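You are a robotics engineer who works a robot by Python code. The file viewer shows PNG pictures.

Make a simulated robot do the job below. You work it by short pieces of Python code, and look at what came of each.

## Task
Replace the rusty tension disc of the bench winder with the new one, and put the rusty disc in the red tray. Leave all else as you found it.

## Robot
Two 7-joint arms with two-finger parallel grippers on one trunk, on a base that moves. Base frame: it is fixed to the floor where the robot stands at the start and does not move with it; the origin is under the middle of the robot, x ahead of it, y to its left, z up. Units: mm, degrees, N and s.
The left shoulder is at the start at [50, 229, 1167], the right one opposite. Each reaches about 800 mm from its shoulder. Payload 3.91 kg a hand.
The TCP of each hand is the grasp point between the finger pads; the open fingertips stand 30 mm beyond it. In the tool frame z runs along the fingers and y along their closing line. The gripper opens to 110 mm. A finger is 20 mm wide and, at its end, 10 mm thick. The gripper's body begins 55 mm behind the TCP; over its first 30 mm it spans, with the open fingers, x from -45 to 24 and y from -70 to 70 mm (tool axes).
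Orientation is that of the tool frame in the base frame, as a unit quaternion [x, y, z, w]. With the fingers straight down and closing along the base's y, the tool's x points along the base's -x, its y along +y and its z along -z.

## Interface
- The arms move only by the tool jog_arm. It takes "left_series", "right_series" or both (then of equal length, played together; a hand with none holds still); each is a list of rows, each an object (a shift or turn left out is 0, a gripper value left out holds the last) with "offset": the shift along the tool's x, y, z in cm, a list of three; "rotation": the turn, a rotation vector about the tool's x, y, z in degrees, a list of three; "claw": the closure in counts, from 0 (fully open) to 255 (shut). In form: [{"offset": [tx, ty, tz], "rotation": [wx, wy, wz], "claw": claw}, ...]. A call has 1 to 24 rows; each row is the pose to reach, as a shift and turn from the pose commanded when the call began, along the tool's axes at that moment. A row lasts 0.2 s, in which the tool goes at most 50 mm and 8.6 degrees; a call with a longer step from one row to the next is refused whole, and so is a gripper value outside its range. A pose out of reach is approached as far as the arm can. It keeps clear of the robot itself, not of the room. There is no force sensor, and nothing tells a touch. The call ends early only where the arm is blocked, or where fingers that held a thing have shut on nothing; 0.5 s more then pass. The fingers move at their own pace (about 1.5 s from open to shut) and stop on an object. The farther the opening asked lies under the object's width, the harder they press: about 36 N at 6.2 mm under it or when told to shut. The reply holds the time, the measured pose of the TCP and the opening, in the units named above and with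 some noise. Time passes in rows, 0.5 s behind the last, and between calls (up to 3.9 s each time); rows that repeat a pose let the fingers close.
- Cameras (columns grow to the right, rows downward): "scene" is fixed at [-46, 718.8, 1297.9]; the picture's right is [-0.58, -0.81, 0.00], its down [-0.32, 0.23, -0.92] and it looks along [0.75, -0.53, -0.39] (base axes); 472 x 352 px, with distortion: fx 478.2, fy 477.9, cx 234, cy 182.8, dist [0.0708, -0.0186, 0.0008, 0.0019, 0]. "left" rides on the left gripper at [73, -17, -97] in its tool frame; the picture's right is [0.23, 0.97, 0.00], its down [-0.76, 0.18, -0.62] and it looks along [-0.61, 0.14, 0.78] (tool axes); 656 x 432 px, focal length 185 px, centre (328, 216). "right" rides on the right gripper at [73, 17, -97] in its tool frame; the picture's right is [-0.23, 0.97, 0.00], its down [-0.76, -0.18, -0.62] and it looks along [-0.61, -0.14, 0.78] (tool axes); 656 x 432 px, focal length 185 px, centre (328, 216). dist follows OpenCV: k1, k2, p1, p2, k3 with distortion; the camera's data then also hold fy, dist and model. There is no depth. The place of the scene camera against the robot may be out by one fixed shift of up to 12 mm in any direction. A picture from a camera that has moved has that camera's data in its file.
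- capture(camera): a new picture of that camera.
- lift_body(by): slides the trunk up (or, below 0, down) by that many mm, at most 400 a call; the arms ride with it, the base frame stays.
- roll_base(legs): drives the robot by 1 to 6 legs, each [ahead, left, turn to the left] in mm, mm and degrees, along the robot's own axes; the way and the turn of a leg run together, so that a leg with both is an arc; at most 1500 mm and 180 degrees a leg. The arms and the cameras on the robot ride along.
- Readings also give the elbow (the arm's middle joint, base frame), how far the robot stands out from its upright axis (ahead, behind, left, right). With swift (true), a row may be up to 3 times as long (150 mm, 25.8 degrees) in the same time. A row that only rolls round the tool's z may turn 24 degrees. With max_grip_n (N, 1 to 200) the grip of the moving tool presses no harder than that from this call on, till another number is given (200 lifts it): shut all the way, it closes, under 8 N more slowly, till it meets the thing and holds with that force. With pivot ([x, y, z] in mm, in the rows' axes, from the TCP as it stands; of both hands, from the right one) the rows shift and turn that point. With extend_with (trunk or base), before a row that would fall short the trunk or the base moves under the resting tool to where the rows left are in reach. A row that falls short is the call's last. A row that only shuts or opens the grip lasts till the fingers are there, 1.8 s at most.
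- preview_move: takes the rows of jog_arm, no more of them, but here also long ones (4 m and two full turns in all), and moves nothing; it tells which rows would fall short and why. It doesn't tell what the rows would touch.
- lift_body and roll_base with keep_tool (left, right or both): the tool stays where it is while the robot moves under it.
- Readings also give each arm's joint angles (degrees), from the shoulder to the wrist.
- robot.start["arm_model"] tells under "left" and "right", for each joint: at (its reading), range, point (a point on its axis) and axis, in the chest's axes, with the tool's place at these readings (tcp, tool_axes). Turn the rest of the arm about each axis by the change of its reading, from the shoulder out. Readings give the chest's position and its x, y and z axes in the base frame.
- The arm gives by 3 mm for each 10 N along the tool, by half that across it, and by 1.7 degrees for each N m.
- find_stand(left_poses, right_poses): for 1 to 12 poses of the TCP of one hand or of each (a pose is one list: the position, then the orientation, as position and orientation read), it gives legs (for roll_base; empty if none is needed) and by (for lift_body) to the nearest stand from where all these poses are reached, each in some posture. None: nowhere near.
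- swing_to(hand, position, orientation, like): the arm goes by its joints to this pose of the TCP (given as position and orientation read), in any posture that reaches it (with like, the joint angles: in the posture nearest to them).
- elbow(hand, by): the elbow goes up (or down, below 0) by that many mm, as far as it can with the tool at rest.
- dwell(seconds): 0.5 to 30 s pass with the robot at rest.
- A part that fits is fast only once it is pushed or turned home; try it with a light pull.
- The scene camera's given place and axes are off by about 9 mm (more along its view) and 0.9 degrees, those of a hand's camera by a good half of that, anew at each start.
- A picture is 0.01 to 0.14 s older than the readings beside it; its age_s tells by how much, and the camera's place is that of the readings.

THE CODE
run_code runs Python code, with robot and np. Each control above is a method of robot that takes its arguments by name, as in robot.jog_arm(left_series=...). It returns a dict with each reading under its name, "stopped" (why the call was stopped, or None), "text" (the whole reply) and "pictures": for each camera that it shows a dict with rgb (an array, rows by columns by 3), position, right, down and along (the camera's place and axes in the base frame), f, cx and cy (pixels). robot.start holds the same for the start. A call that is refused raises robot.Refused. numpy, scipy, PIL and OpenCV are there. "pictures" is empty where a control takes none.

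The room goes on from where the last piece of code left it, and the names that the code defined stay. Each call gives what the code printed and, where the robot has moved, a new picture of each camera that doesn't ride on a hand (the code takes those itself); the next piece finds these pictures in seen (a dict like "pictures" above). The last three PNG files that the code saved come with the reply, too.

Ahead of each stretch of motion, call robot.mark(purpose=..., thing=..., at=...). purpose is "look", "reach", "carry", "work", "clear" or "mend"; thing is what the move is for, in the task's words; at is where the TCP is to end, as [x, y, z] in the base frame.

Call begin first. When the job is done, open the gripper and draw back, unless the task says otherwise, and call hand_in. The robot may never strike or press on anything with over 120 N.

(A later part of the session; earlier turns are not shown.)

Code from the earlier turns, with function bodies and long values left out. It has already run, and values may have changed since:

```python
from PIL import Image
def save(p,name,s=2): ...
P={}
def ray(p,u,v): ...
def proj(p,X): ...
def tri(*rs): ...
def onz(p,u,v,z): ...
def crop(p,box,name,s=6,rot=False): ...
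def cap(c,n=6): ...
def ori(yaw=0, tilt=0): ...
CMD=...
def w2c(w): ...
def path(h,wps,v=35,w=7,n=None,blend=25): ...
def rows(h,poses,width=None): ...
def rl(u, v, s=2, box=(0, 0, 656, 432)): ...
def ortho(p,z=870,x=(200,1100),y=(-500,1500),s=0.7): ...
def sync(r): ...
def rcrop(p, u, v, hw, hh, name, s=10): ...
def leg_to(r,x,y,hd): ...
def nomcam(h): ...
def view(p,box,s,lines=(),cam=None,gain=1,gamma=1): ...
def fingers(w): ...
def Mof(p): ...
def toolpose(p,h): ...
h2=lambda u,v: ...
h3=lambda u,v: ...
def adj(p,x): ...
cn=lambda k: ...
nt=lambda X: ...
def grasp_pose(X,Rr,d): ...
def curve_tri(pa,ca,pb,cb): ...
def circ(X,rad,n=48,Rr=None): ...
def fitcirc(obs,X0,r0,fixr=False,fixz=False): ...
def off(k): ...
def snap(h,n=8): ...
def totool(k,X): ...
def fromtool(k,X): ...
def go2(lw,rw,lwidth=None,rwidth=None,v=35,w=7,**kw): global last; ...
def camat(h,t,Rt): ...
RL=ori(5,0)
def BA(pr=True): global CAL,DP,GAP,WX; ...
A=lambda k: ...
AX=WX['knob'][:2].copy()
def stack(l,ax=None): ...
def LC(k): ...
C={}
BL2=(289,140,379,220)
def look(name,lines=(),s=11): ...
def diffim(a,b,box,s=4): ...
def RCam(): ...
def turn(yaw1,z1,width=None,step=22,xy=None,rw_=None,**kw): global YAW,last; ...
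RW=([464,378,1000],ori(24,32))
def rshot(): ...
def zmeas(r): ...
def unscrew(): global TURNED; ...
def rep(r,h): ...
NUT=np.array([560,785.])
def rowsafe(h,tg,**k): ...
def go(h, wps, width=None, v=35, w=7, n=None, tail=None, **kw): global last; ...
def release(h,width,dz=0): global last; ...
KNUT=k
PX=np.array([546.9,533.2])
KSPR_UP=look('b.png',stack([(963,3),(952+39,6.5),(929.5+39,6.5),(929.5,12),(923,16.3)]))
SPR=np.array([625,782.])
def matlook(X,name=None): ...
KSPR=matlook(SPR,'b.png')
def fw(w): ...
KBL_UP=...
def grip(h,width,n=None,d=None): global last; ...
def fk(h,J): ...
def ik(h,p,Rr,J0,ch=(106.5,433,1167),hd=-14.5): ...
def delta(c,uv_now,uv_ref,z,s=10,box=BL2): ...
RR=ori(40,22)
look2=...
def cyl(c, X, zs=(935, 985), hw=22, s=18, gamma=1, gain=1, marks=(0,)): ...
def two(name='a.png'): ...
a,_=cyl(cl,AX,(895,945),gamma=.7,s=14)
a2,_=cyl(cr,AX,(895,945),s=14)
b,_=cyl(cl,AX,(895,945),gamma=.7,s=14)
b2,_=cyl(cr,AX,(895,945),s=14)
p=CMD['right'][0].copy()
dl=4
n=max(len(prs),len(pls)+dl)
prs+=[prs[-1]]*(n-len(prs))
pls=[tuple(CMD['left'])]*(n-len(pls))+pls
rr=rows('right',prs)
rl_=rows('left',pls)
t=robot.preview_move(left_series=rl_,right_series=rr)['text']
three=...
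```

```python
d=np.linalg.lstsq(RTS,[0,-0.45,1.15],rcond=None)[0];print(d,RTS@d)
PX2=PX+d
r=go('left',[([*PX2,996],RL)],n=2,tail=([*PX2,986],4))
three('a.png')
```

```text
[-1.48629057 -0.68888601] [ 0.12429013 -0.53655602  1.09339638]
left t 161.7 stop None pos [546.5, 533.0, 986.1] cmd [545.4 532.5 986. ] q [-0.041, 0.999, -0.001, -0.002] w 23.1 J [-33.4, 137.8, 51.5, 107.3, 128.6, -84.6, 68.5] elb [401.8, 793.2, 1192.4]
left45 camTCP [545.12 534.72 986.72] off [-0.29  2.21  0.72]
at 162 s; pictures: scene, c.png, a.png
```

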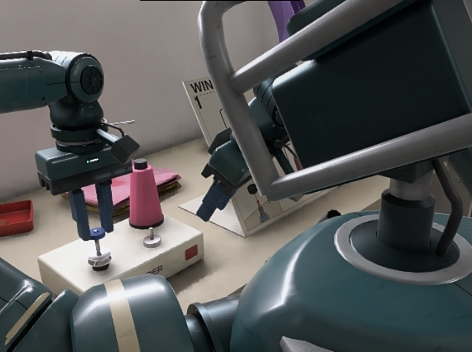

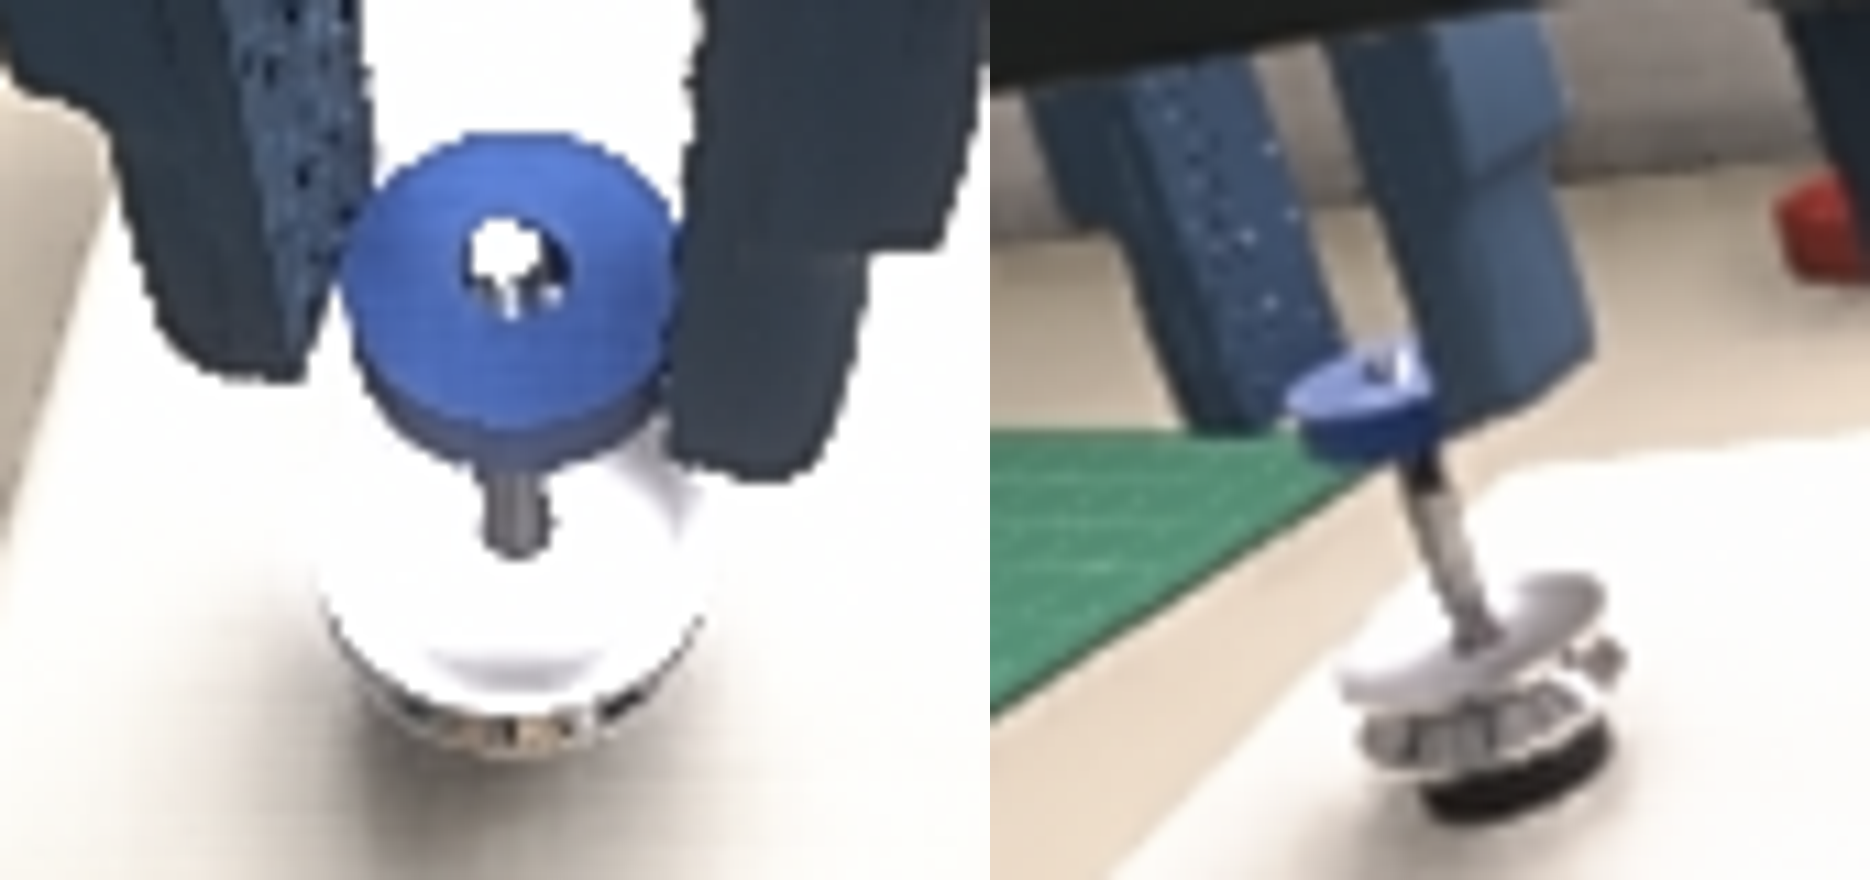

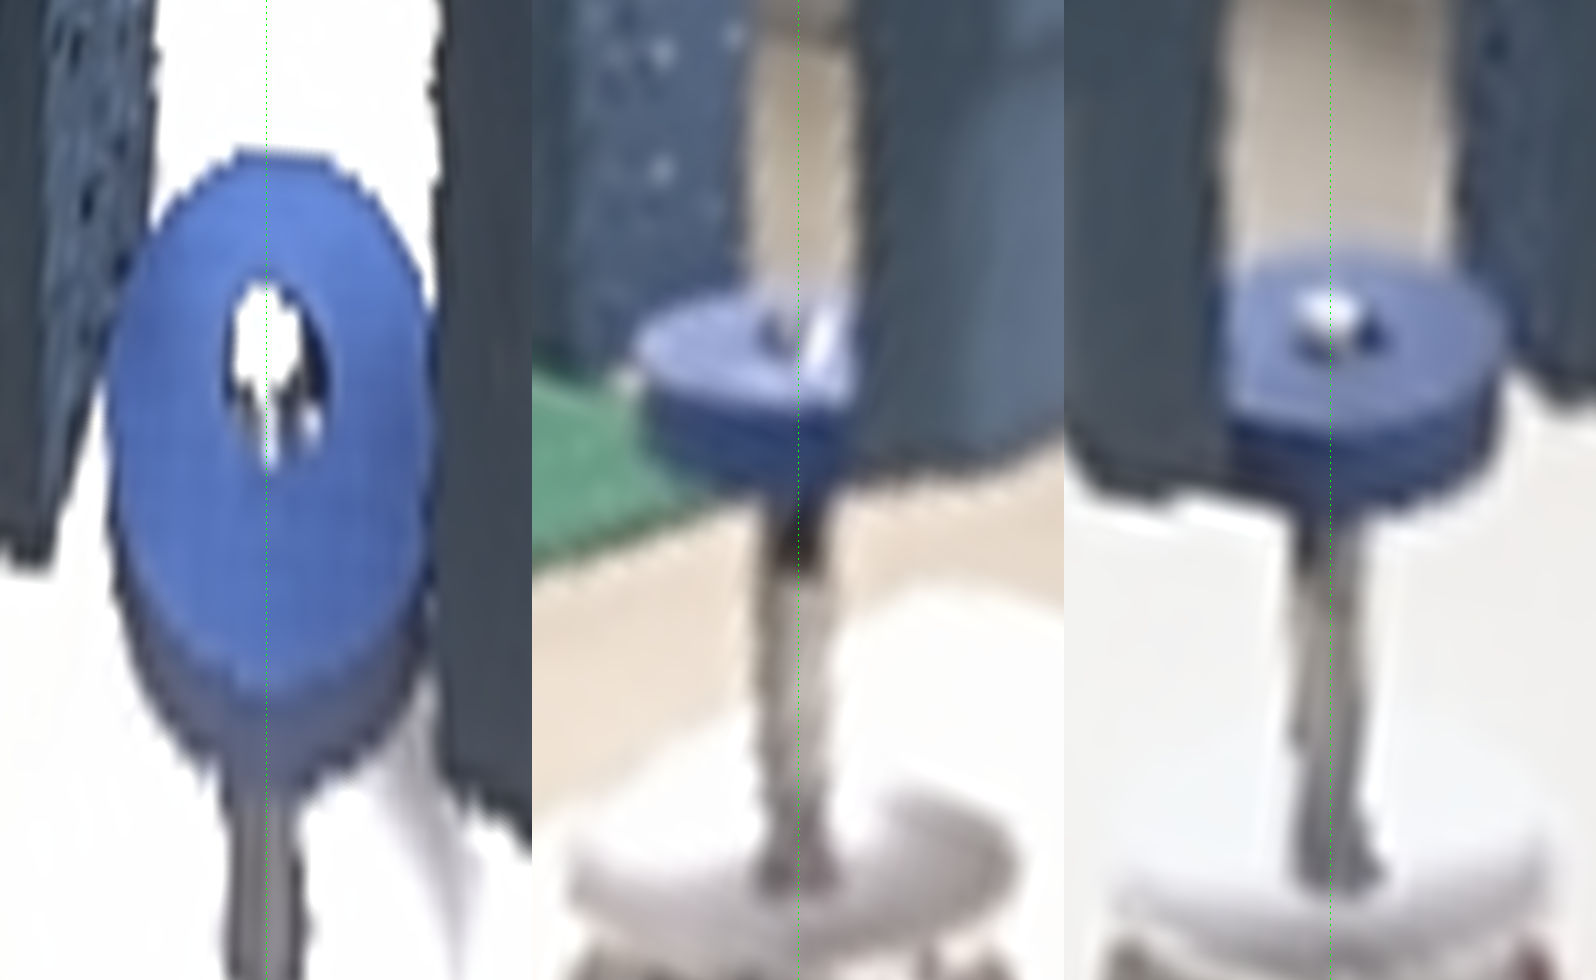

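```python
PX2=PX2+[0.1,0.6]
r=go('left',[([*PX2,953.2],RL)],v=7)
robot.mark(purpose='clear',thing='blue ring',at=[*PX2,1005])
r=release('left',33,1.3)
ln=stack([(963,3),(929.5,12),(923,16.3)])
k=look('a.png',ln)
robot.mark(purpose='reach',thing='tension spring',at=[*SPR,894])
r=go('left',[([*PX2,1003],RL),([556,570,1012],RL),([610,730,985],RL),([*(SPR-[0.7,1.5]),935],RL),([*(SPR-[0.7,1.5]),912],RL)],tail=([*(SPR-[0.7,1.5]),894.0],3))
k=matlook(SPR)
Image.fromarray(np.hstack([view(P[KSPR],BL2,10),view(P[k],BL2,10)])).save('b.png')
```

```text
left t 163.2 stop None pos [546.6, 534.7, 953.7] cmd [545.5 533.1 953.2] q [-0.04, 0.999, -0.001, -0.001] w 23.2 J [-35.6, 137.1, 49.3, 110.7, 125.6, -80.0, 69.7] elb [405.6, 794.4, 1183.3]
left t 163.9 stop None pos [546.3, 532.7, 954.4] cmd [545.5 533.1 954.5] q [-0.041, 0.999, -0.001, -0.002] w 33.2 J [-35.5, 137.1, 49.3, 110.6, 125.7, -80.2, 69.6] elb [405.6, 794.4, 1183.3]
left46 camTCP [548.14 535.13 955.85] off [2.63 2.02 1.35]
left t 167.5 stop None pos [625.0, 779.9, 893.5] cmd [624.3 780.5 894. ] q [-0.046, 0.999, 0.001, 0.001] w 33.2 J [-34.0, 106.3, 37.6, 94.6, 103.5, -91.3, 34.0] elb [354.3, 908.4, 1074.6]
left47 camTCP [625.31 781.59 895.05] off [1.01 1.09 1.05]
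at 168 s; pictures: scene, a.png, b.png
```

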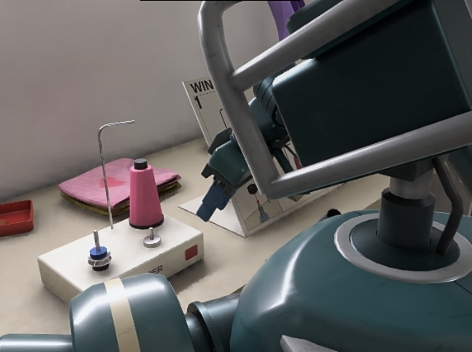

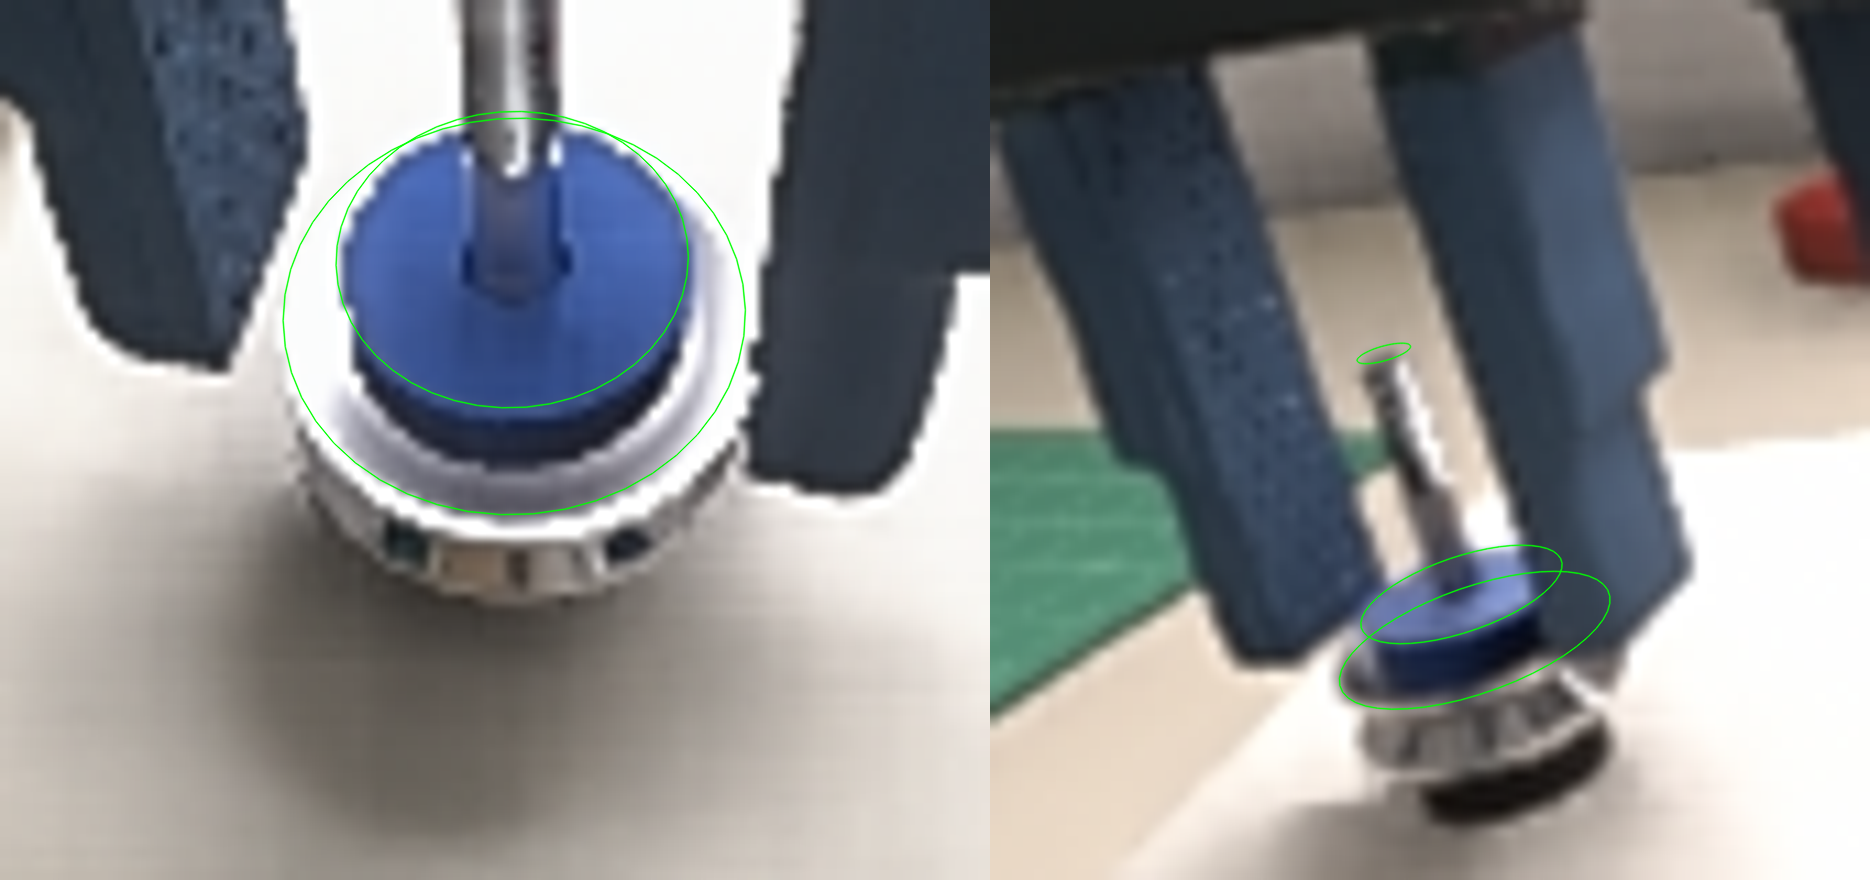

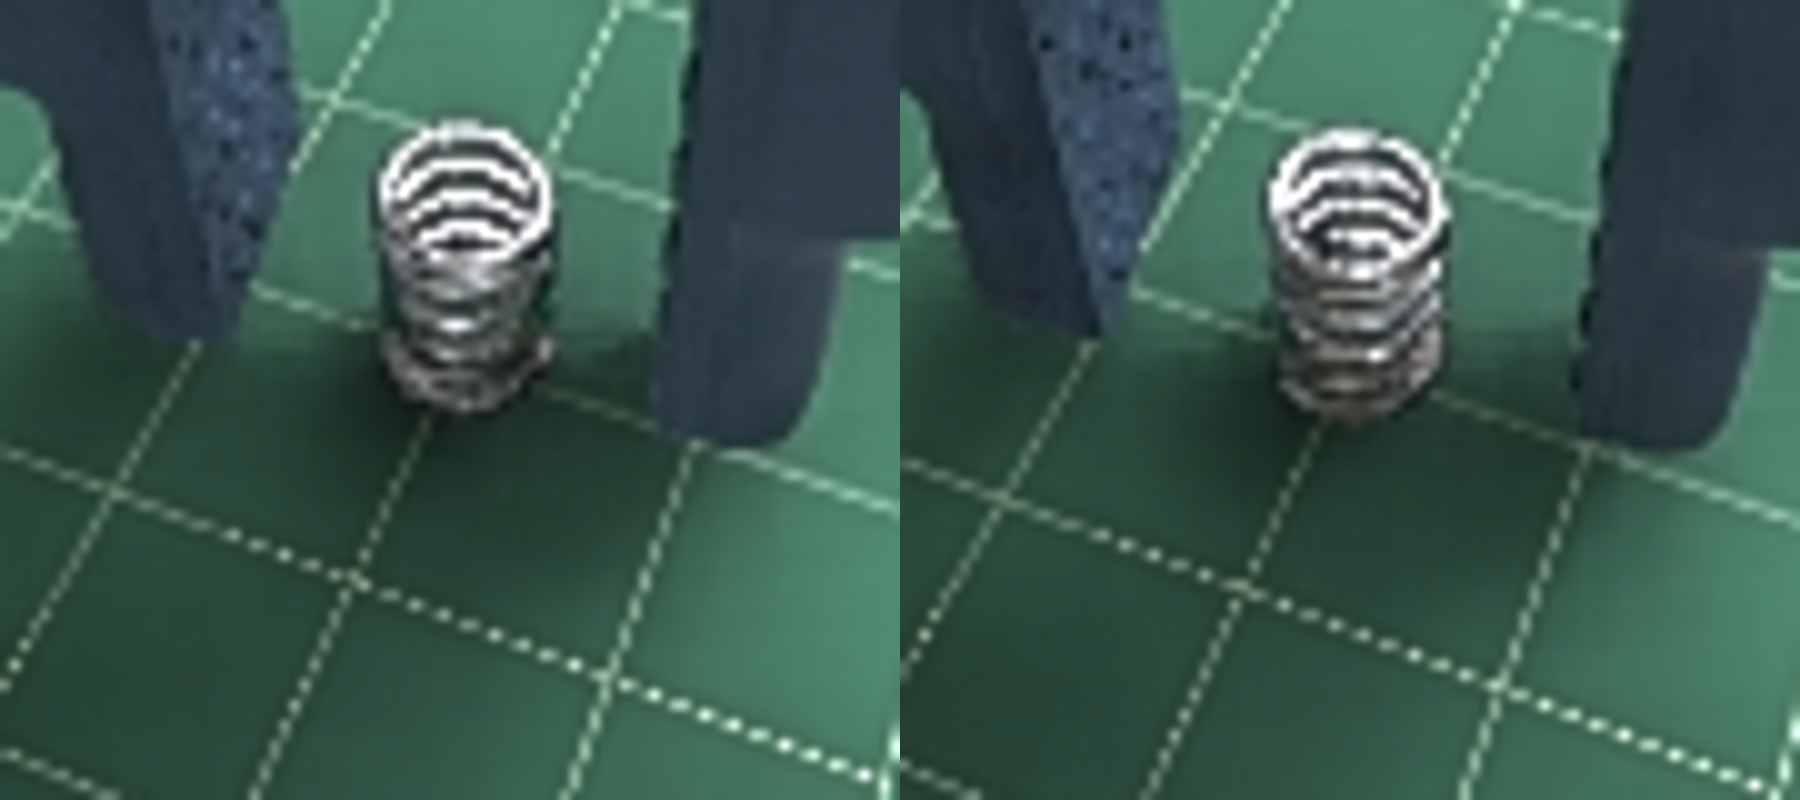

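```python
r=grip('left',0,9)
k=matlook(SPR)
if 11<r['left_gripper_width']<15:
    robot.mark(purpose='carry',thing='tension spring',at=[*PX2,968])
    p=CMD['left'][0]
    r=go('left',[(p+[0,0,30],RL),([598,700,1005],RL),([553,562,1022],RL),([*PX2,1017],RL),([*PX2,1007],RL)],v=32)
    three('a.png',zs=(925,995),ref=KSPR_UP)
```

```text
left t 169.5 stop None pos [624.9, 780.0, 893.5] cmd [624.3 780.5 894. ] q [-0.046, 0.999, 0.001, 0.001] w 13.0 J [-34.0, 106.3, 37.6, 94.6, 103.5, -91.3, 34.0] elb [354.3, 908.4, 1074.6]
left48 camTCP [625.22 781.67 894.95] off [0.92 1.17 0.95]
left t 172.7 stop None pos [546.2, 533.7, 1007.7] cmd [ 545.5  533.1 1007. ] q [-0.046, 0.999, 0.001, 0.001] w 13.0 J [-32.2, 138.3, 52.9, 105.1, 130.0, -87.7, 68.2] elb [393.7, 797.1, 1200.2]
left49 camTCP [ 547.88  533.27 1008.32] off [2.37 0.16 1.32]
at 173 s; pictures: scene, c.png, a.png, b.png
```

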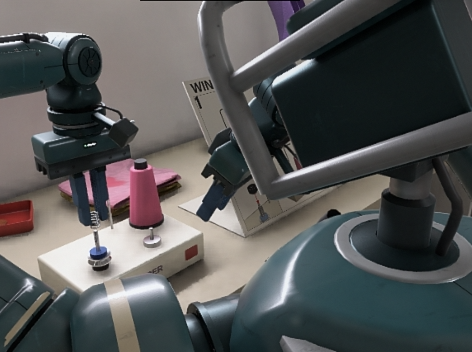

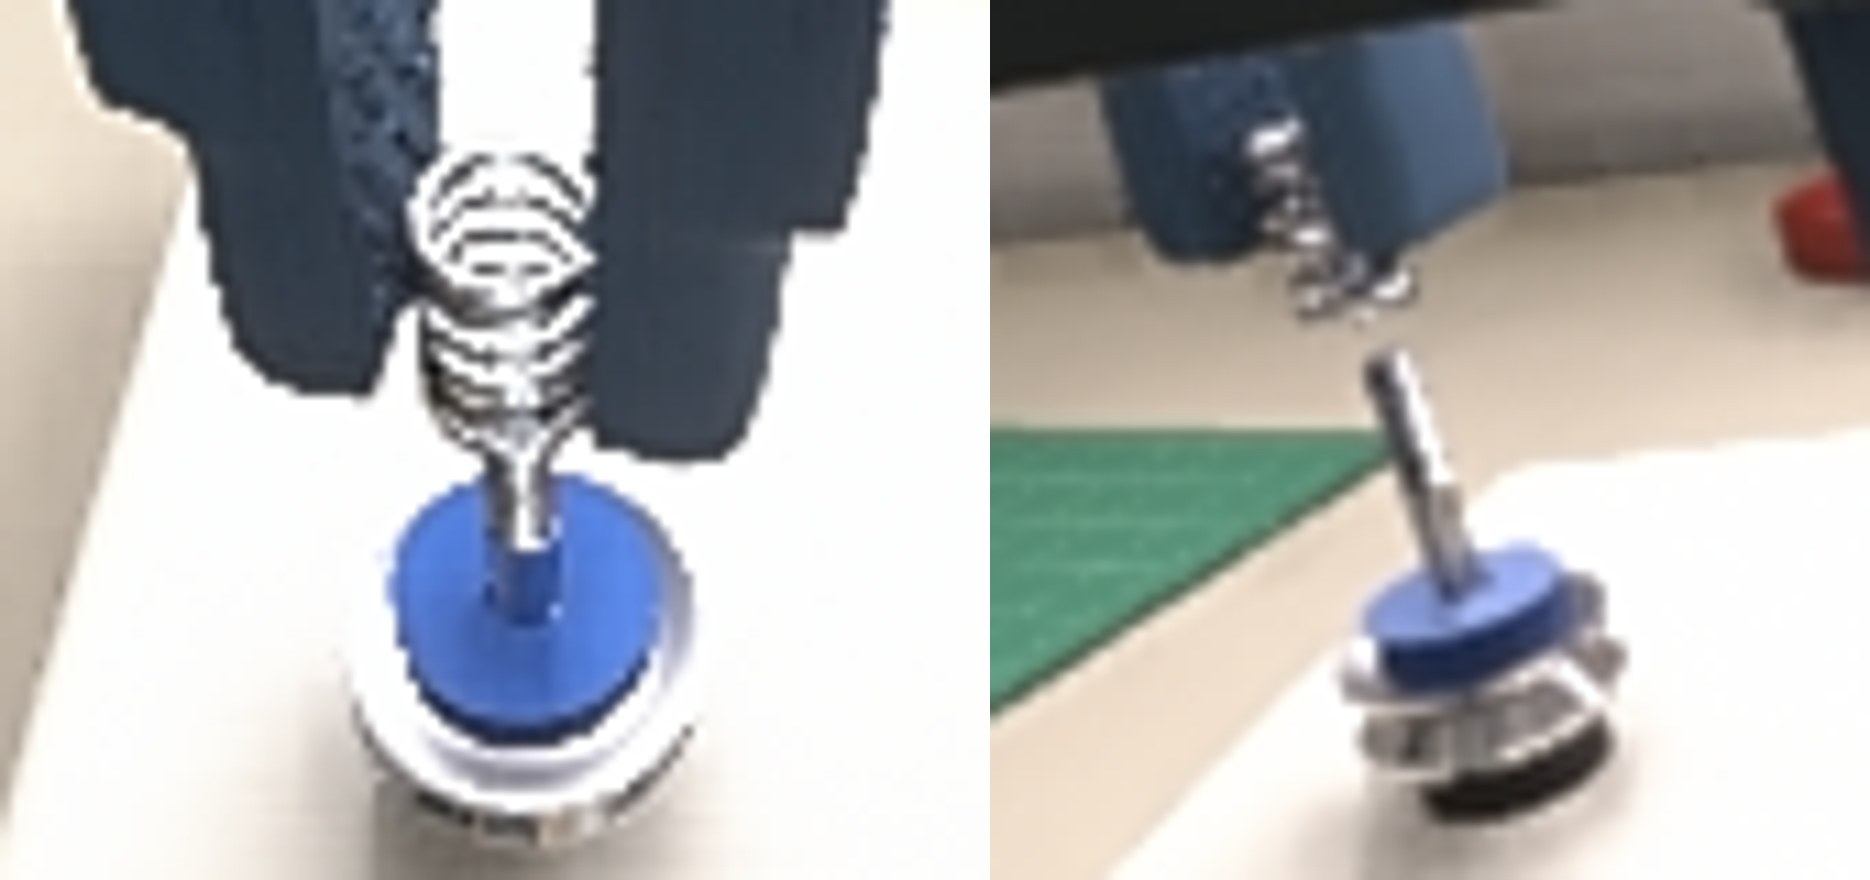

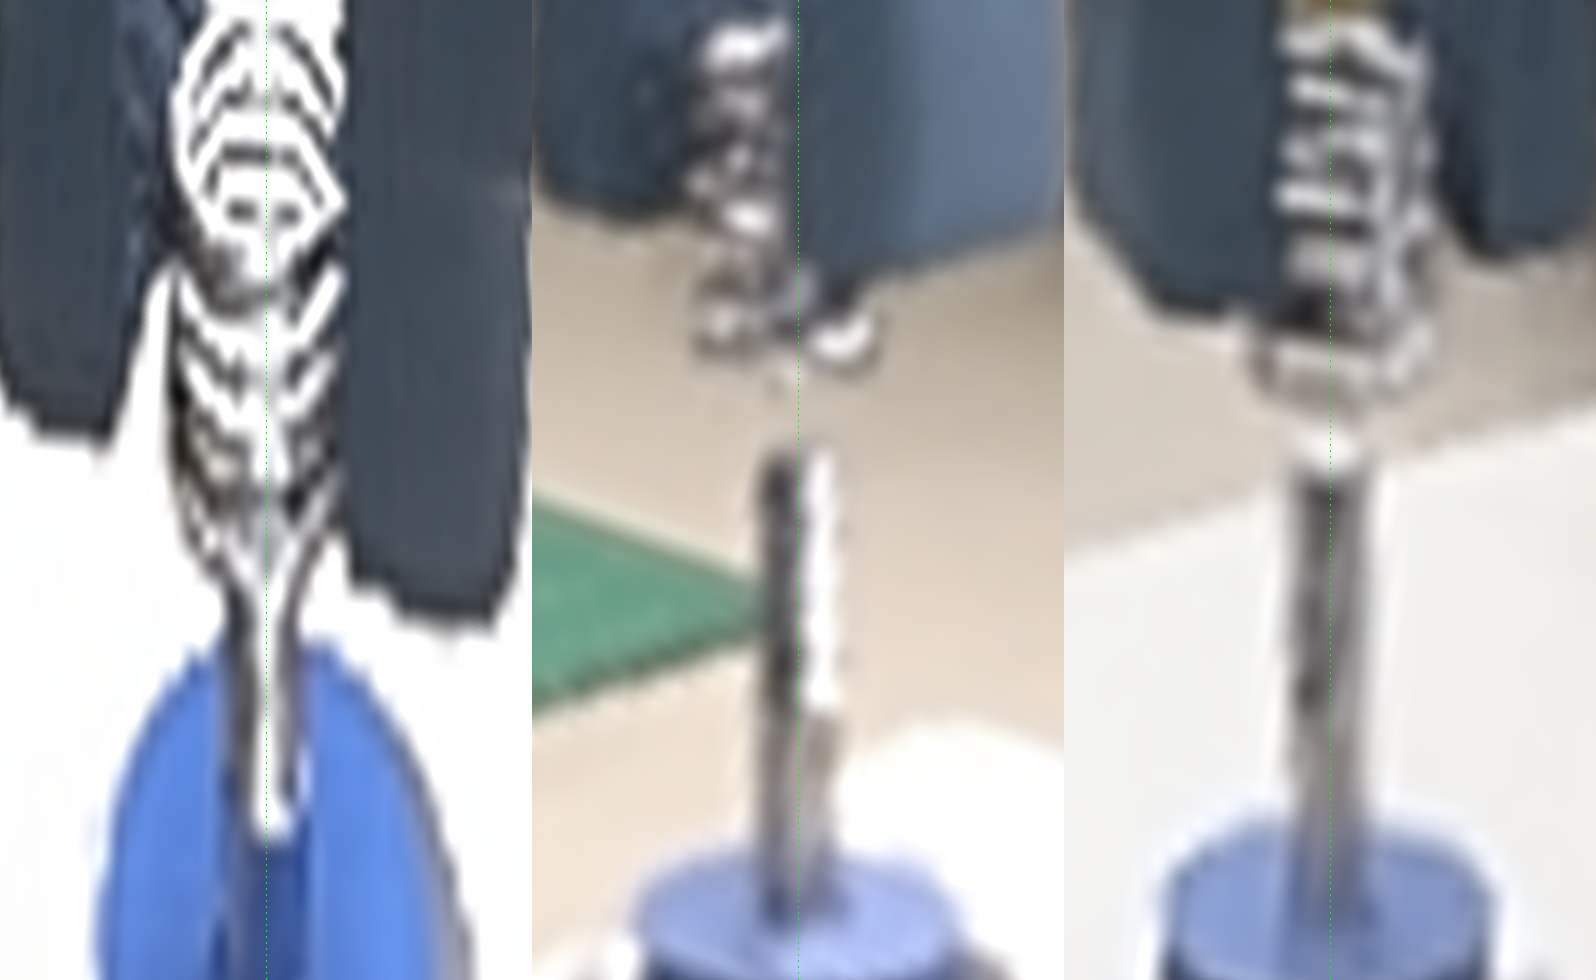

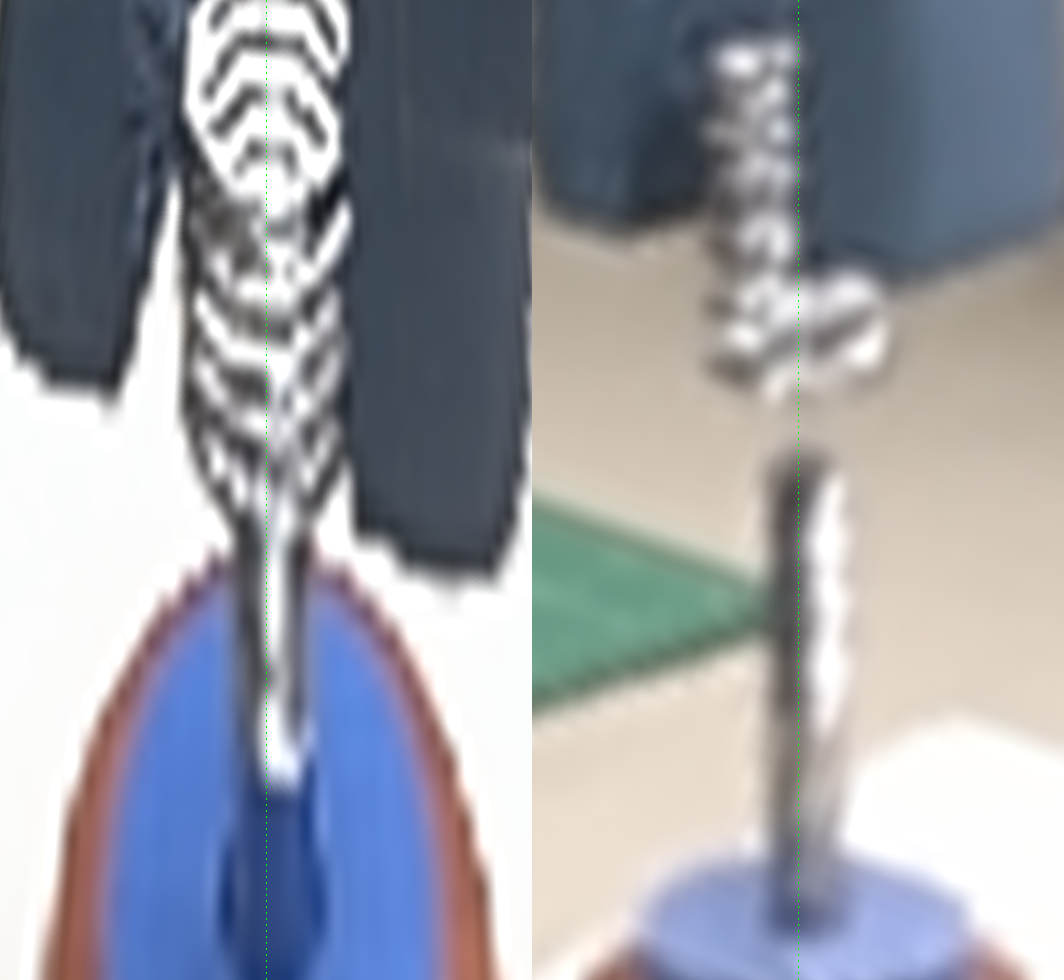

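```python
p=PX2+[1.2,0.3]
r=go('left',[([*p,1003],RL)],n=2,tail=([*p,993],3));lag=zmeas(r)-993;print(lag)
if lag<2.2:
    r=go('left',[([*p,965.8],RL)],v=7);print(zmeas(r))
k=look('a.png',stack([(963,3),(952,6.5),(929.5,12),(923,16.3)]))
```

```text
left t 174.1 stop None pos [548.6, 533.4, 992.8] cmd [546.7 533.4 993. ] q [-0.046, 0.999, 0.0, 0.001] w 13.0 J [-33.2, 138.0, 52.0, 106.4, 128.8, -85.6, 68.6] elb [399.0, 793.8, 1194.2]
0.22819616747449345
left t 175.5 stop None pos [548.0, 533.0, 968.3] cmd [546.7 533.4 965.8] q [-0.044, 0.999, 0.0, 0.001] w 13.0 J [-34.8, 137.5, 50.3, 109.2, 126.6, -82.0, 69.6] elb [406.0, 797.5, 1188.4]
967.9759747607778
left50 camTCP [548.18 535.19 968.45] off [1.47 1.78 2.65]
at 176 s; pictures: scene, a.png
```

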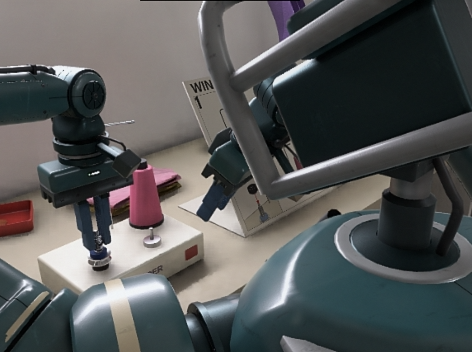

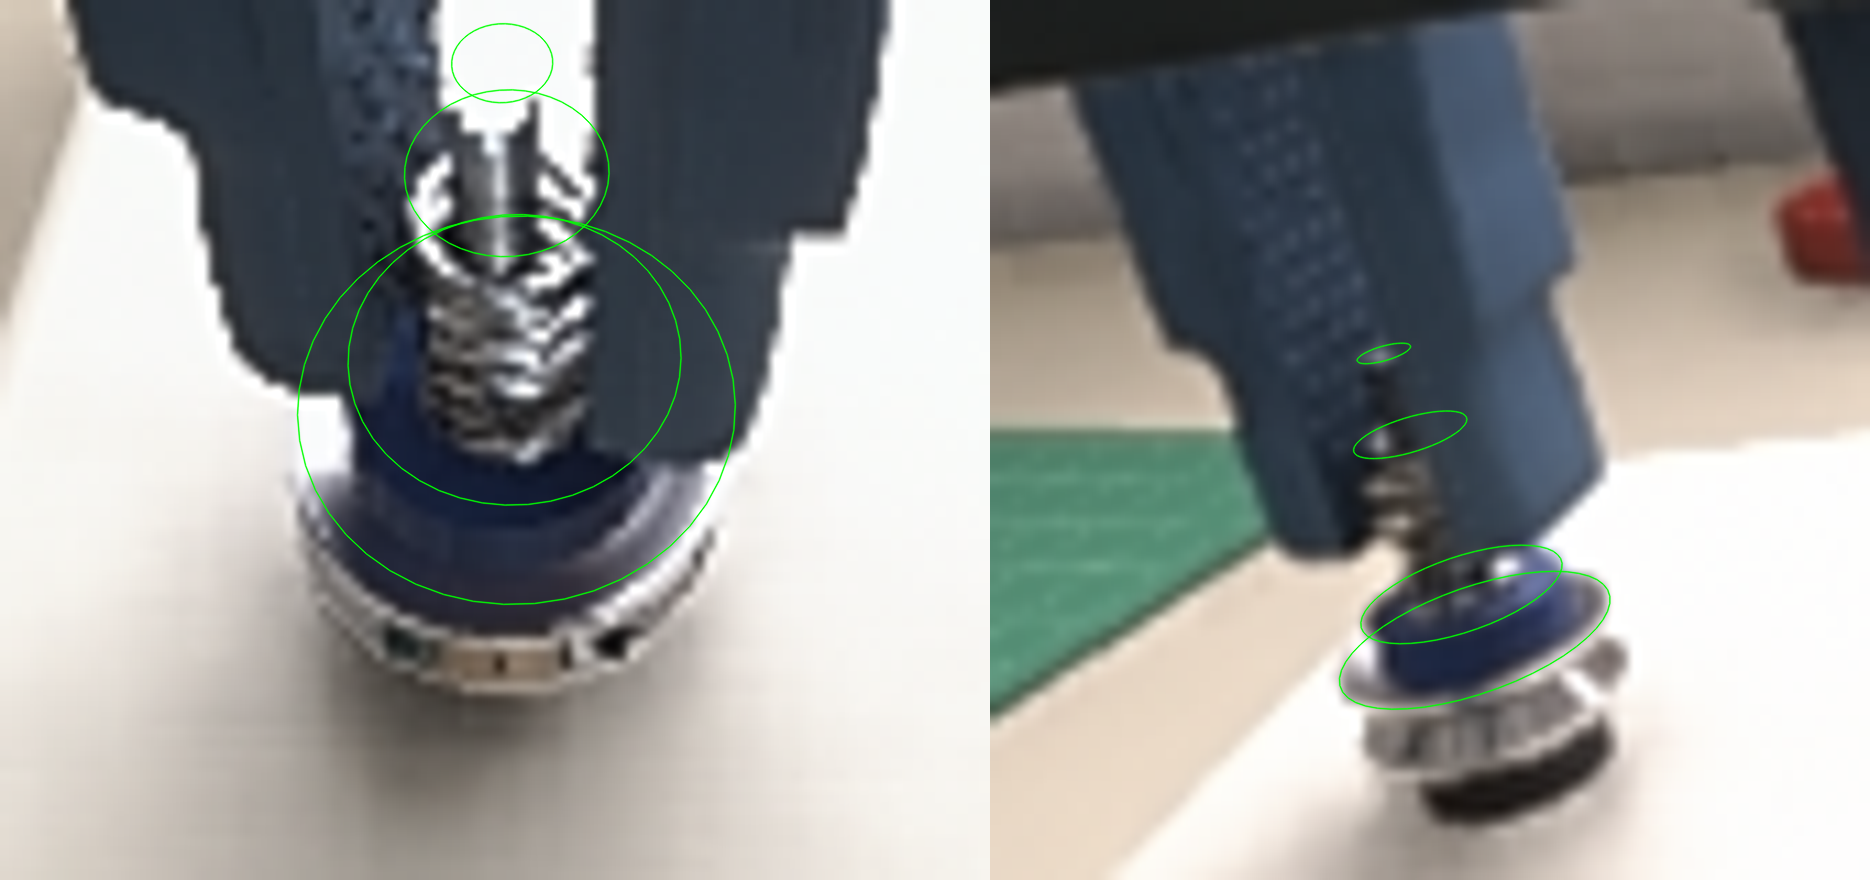

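```python
robot.mark(purpose='clear',thing='tension spring',at=[*p,1005])
r=release('left',28,1.5)
k=look('a.png',stack([(963,3),(952,6.5),(929.5,12),(923,16.3)]))
robot.mark(purpose='reach',thing='thumb nut',at=[*NUT,888.5])
n2=NUT-[0.7,0.5]
r=go('left',[([*p,1003],RL),([549,570,1012],RL),([557,730,985],RL),([*n2,930],RL),([*n2,906],RL)],width=40,tail=([*n2,888.4],3))
k=matlook(NUT)
Image.fromarray(np.hstack([view(P[KNUT],BL2,10),view(P[k],BL2,10)])).save('b.png')
```

```text
left t 176.2 stop None pos [547.6, 532.6, 966.3] cmd [546.7 533.4 967.3] q [-0.044, 0.999, 0.0, 0.001] w 27.9 J [-34.8, 137.5, 50.3, 109.4, 126.5, -81.8, 69.7] elb [406.0, 797.5, 1188.4]
left51 camTCP [548.16 533.67 968.75] off [1.44 0.26 1.45]
left t 179.9 stop None pos [559.4, 785.1, 887.3] cmd [559.3 784.5 888.4] q [-0.044, 0.999, 0.0, 0.001] w 39.9 J [-18.4, 90.2, 33.1, 109.9, 95.1, -103.6, 40.2] elb [309.1, 936.9, 1010.5]
left52 camTCP [559.76 784.25 888.57] off [ 0.46 -0.25  0.17]
at 180 s; pictures: scene, a.png, b.png
```

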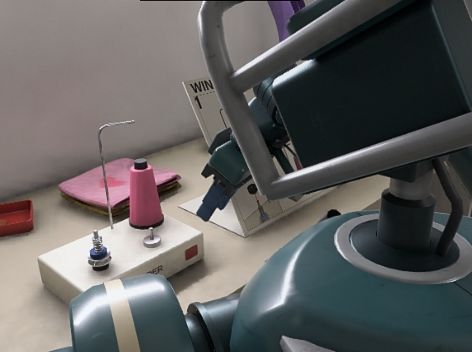

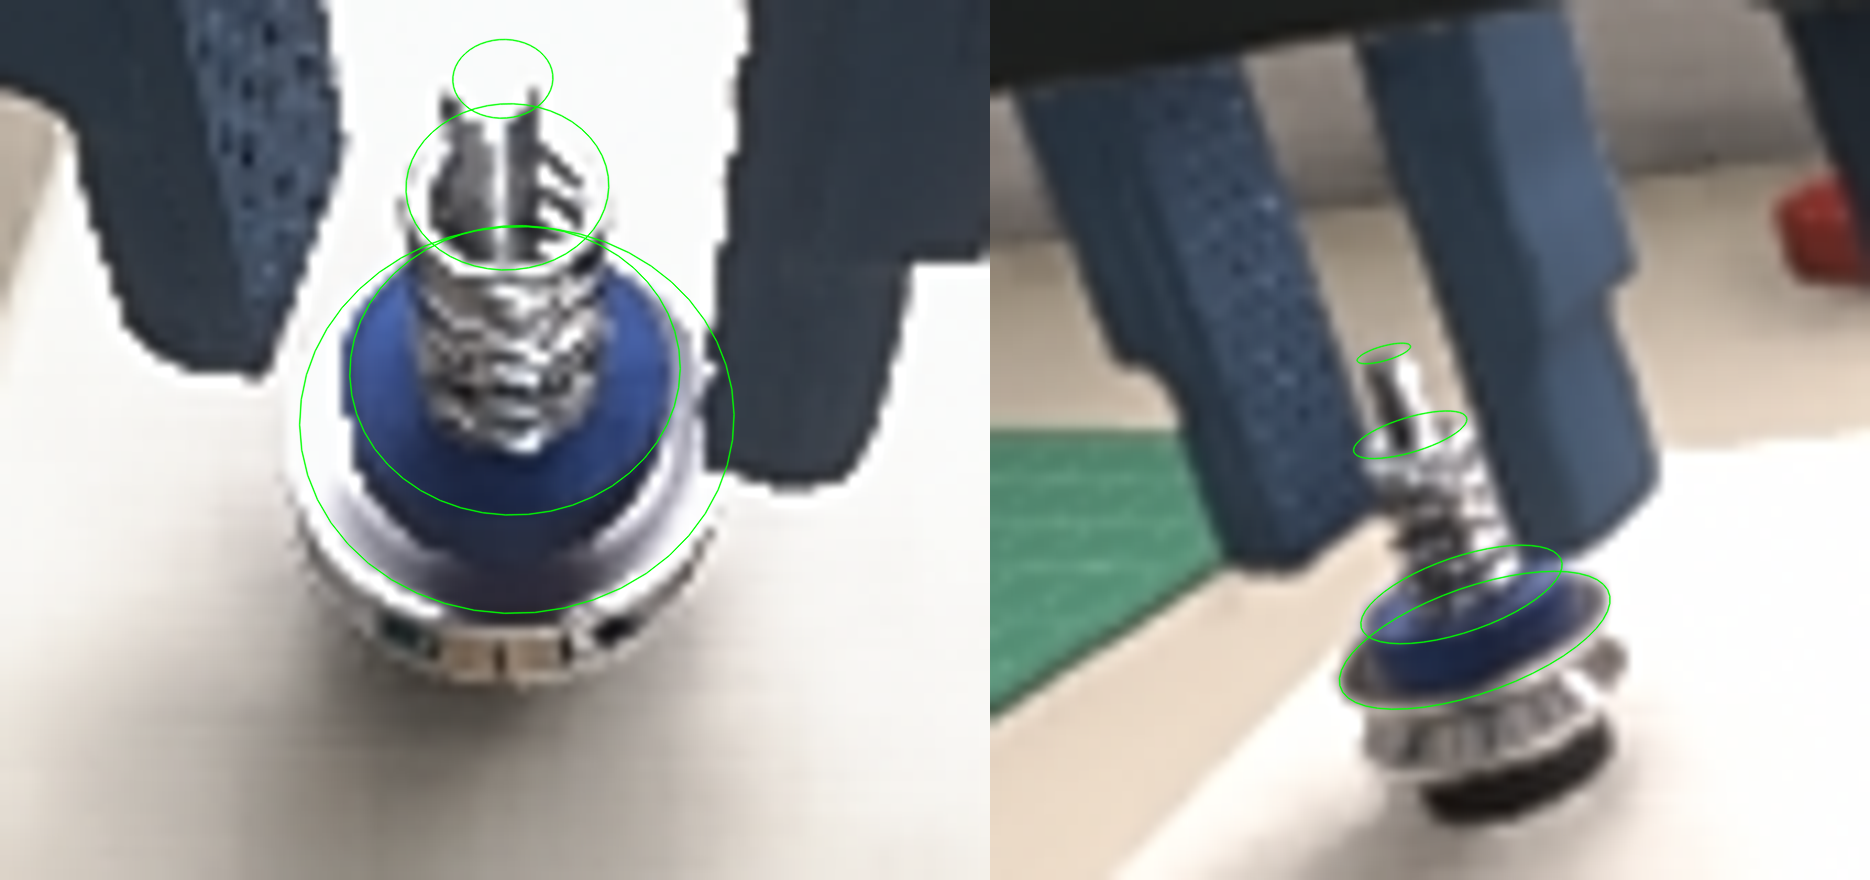

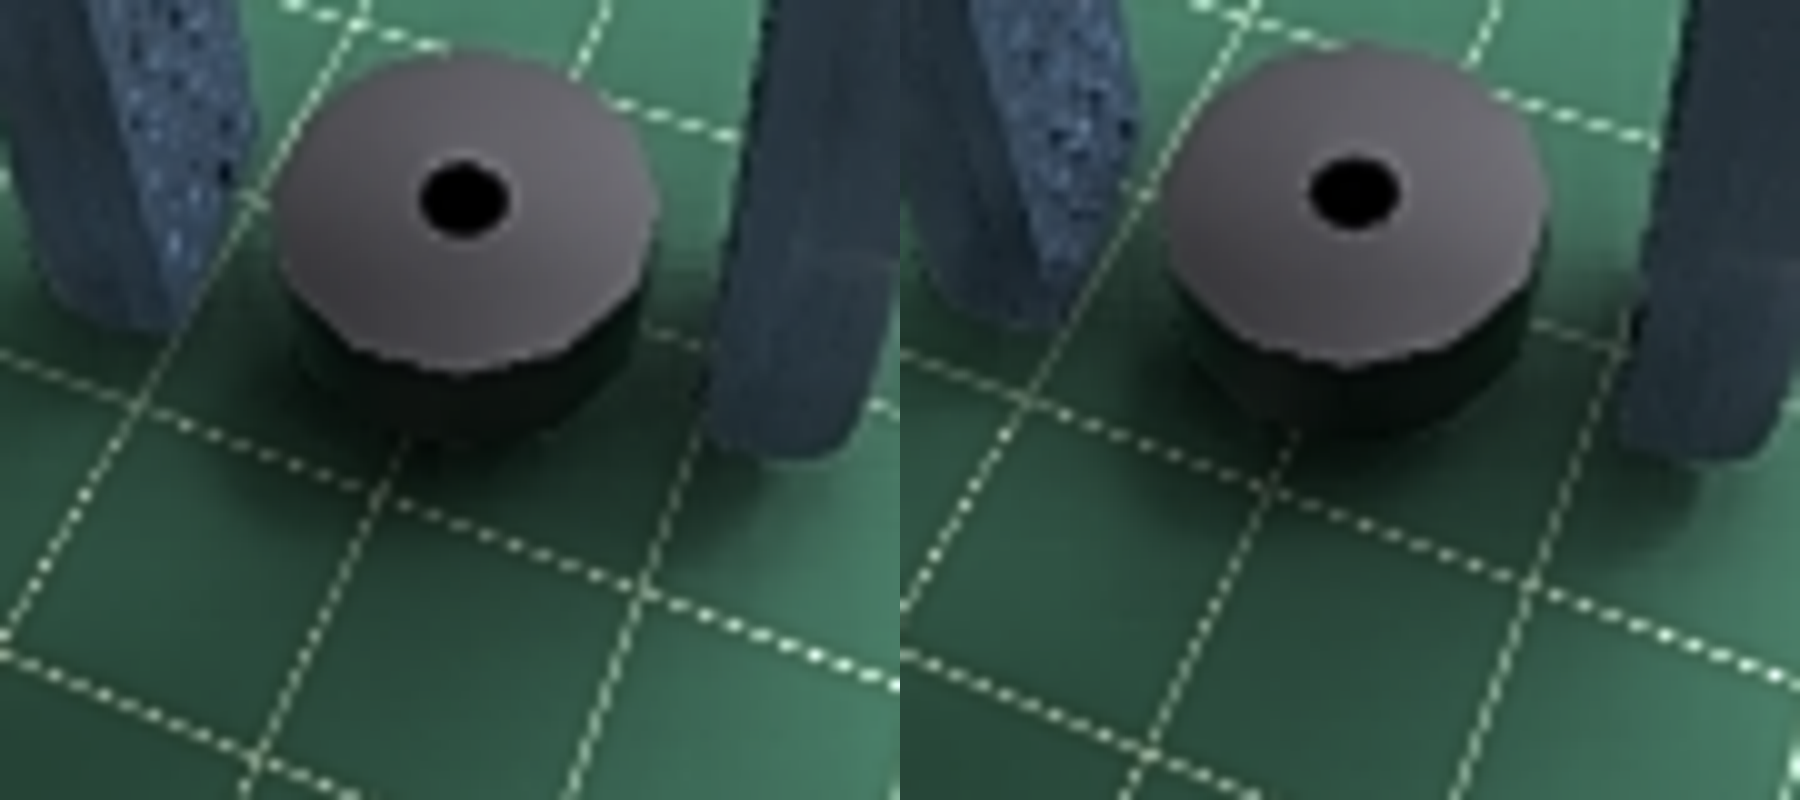

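```python
r=grip('left',0,25,np.array([0,0.7,0]))
k=matlook(NUT)
if 25<r['left_gripper_width']<28.5:
    PX=np.array([545.8,533.2])
    robot.mark(purpose='carry',thing='thumb nut',at=[*PX,990])
    p=CMD['left'][0]
    r=go('left',[(p+[0,0,35],RL),([556,700,1005],ori(45,0)),([548,562,1020],ori(87,0)),([*PX,1013],ori(95,0)),([*PX,1001],ori(95,0))],v=33,w=7.8);YAW=95
    k=three('a.png',zs=(925,995),ref='left16');print(RTS)
```

```text
left t 181.0 stop None pos [560.1, 785.9, 887.7] cmd [559.3 785.2 888.4] q [-0.044, 0.999, 0.001, 0.001] w 26.2 J [-18.4, 90.3, 33.1, 109.7, 95.1, -103.7, 40.0] elb [309.1, 936.9, 1010.5]
left53 camTCP [560.76 786.82 889.34] off [1.46 1.62 0.94]
left t 184.8 stop None pos [547.0, 531.8, 1000.3] cmd [ 545.8  533.2 1001. ] q [0.736, -0.677, 0.0, -0.002] w 26.2 J [-28.9, 140.7, 47.2, 105.6, 132.5, -83.9, 155.5] elb [389.8, 787.0, 1209.8]
left54 camTCP [ 546.92  533.62 1000.68] off [ 1.12  0.42 -0.32]
[[ 0.94423369  0.32927608]
 [ 0.69448869 -0.71950362]
 [-0.29242039 -0.95628987]]
at 185 s; pictures: scene, c.png, a.png, b.png
```

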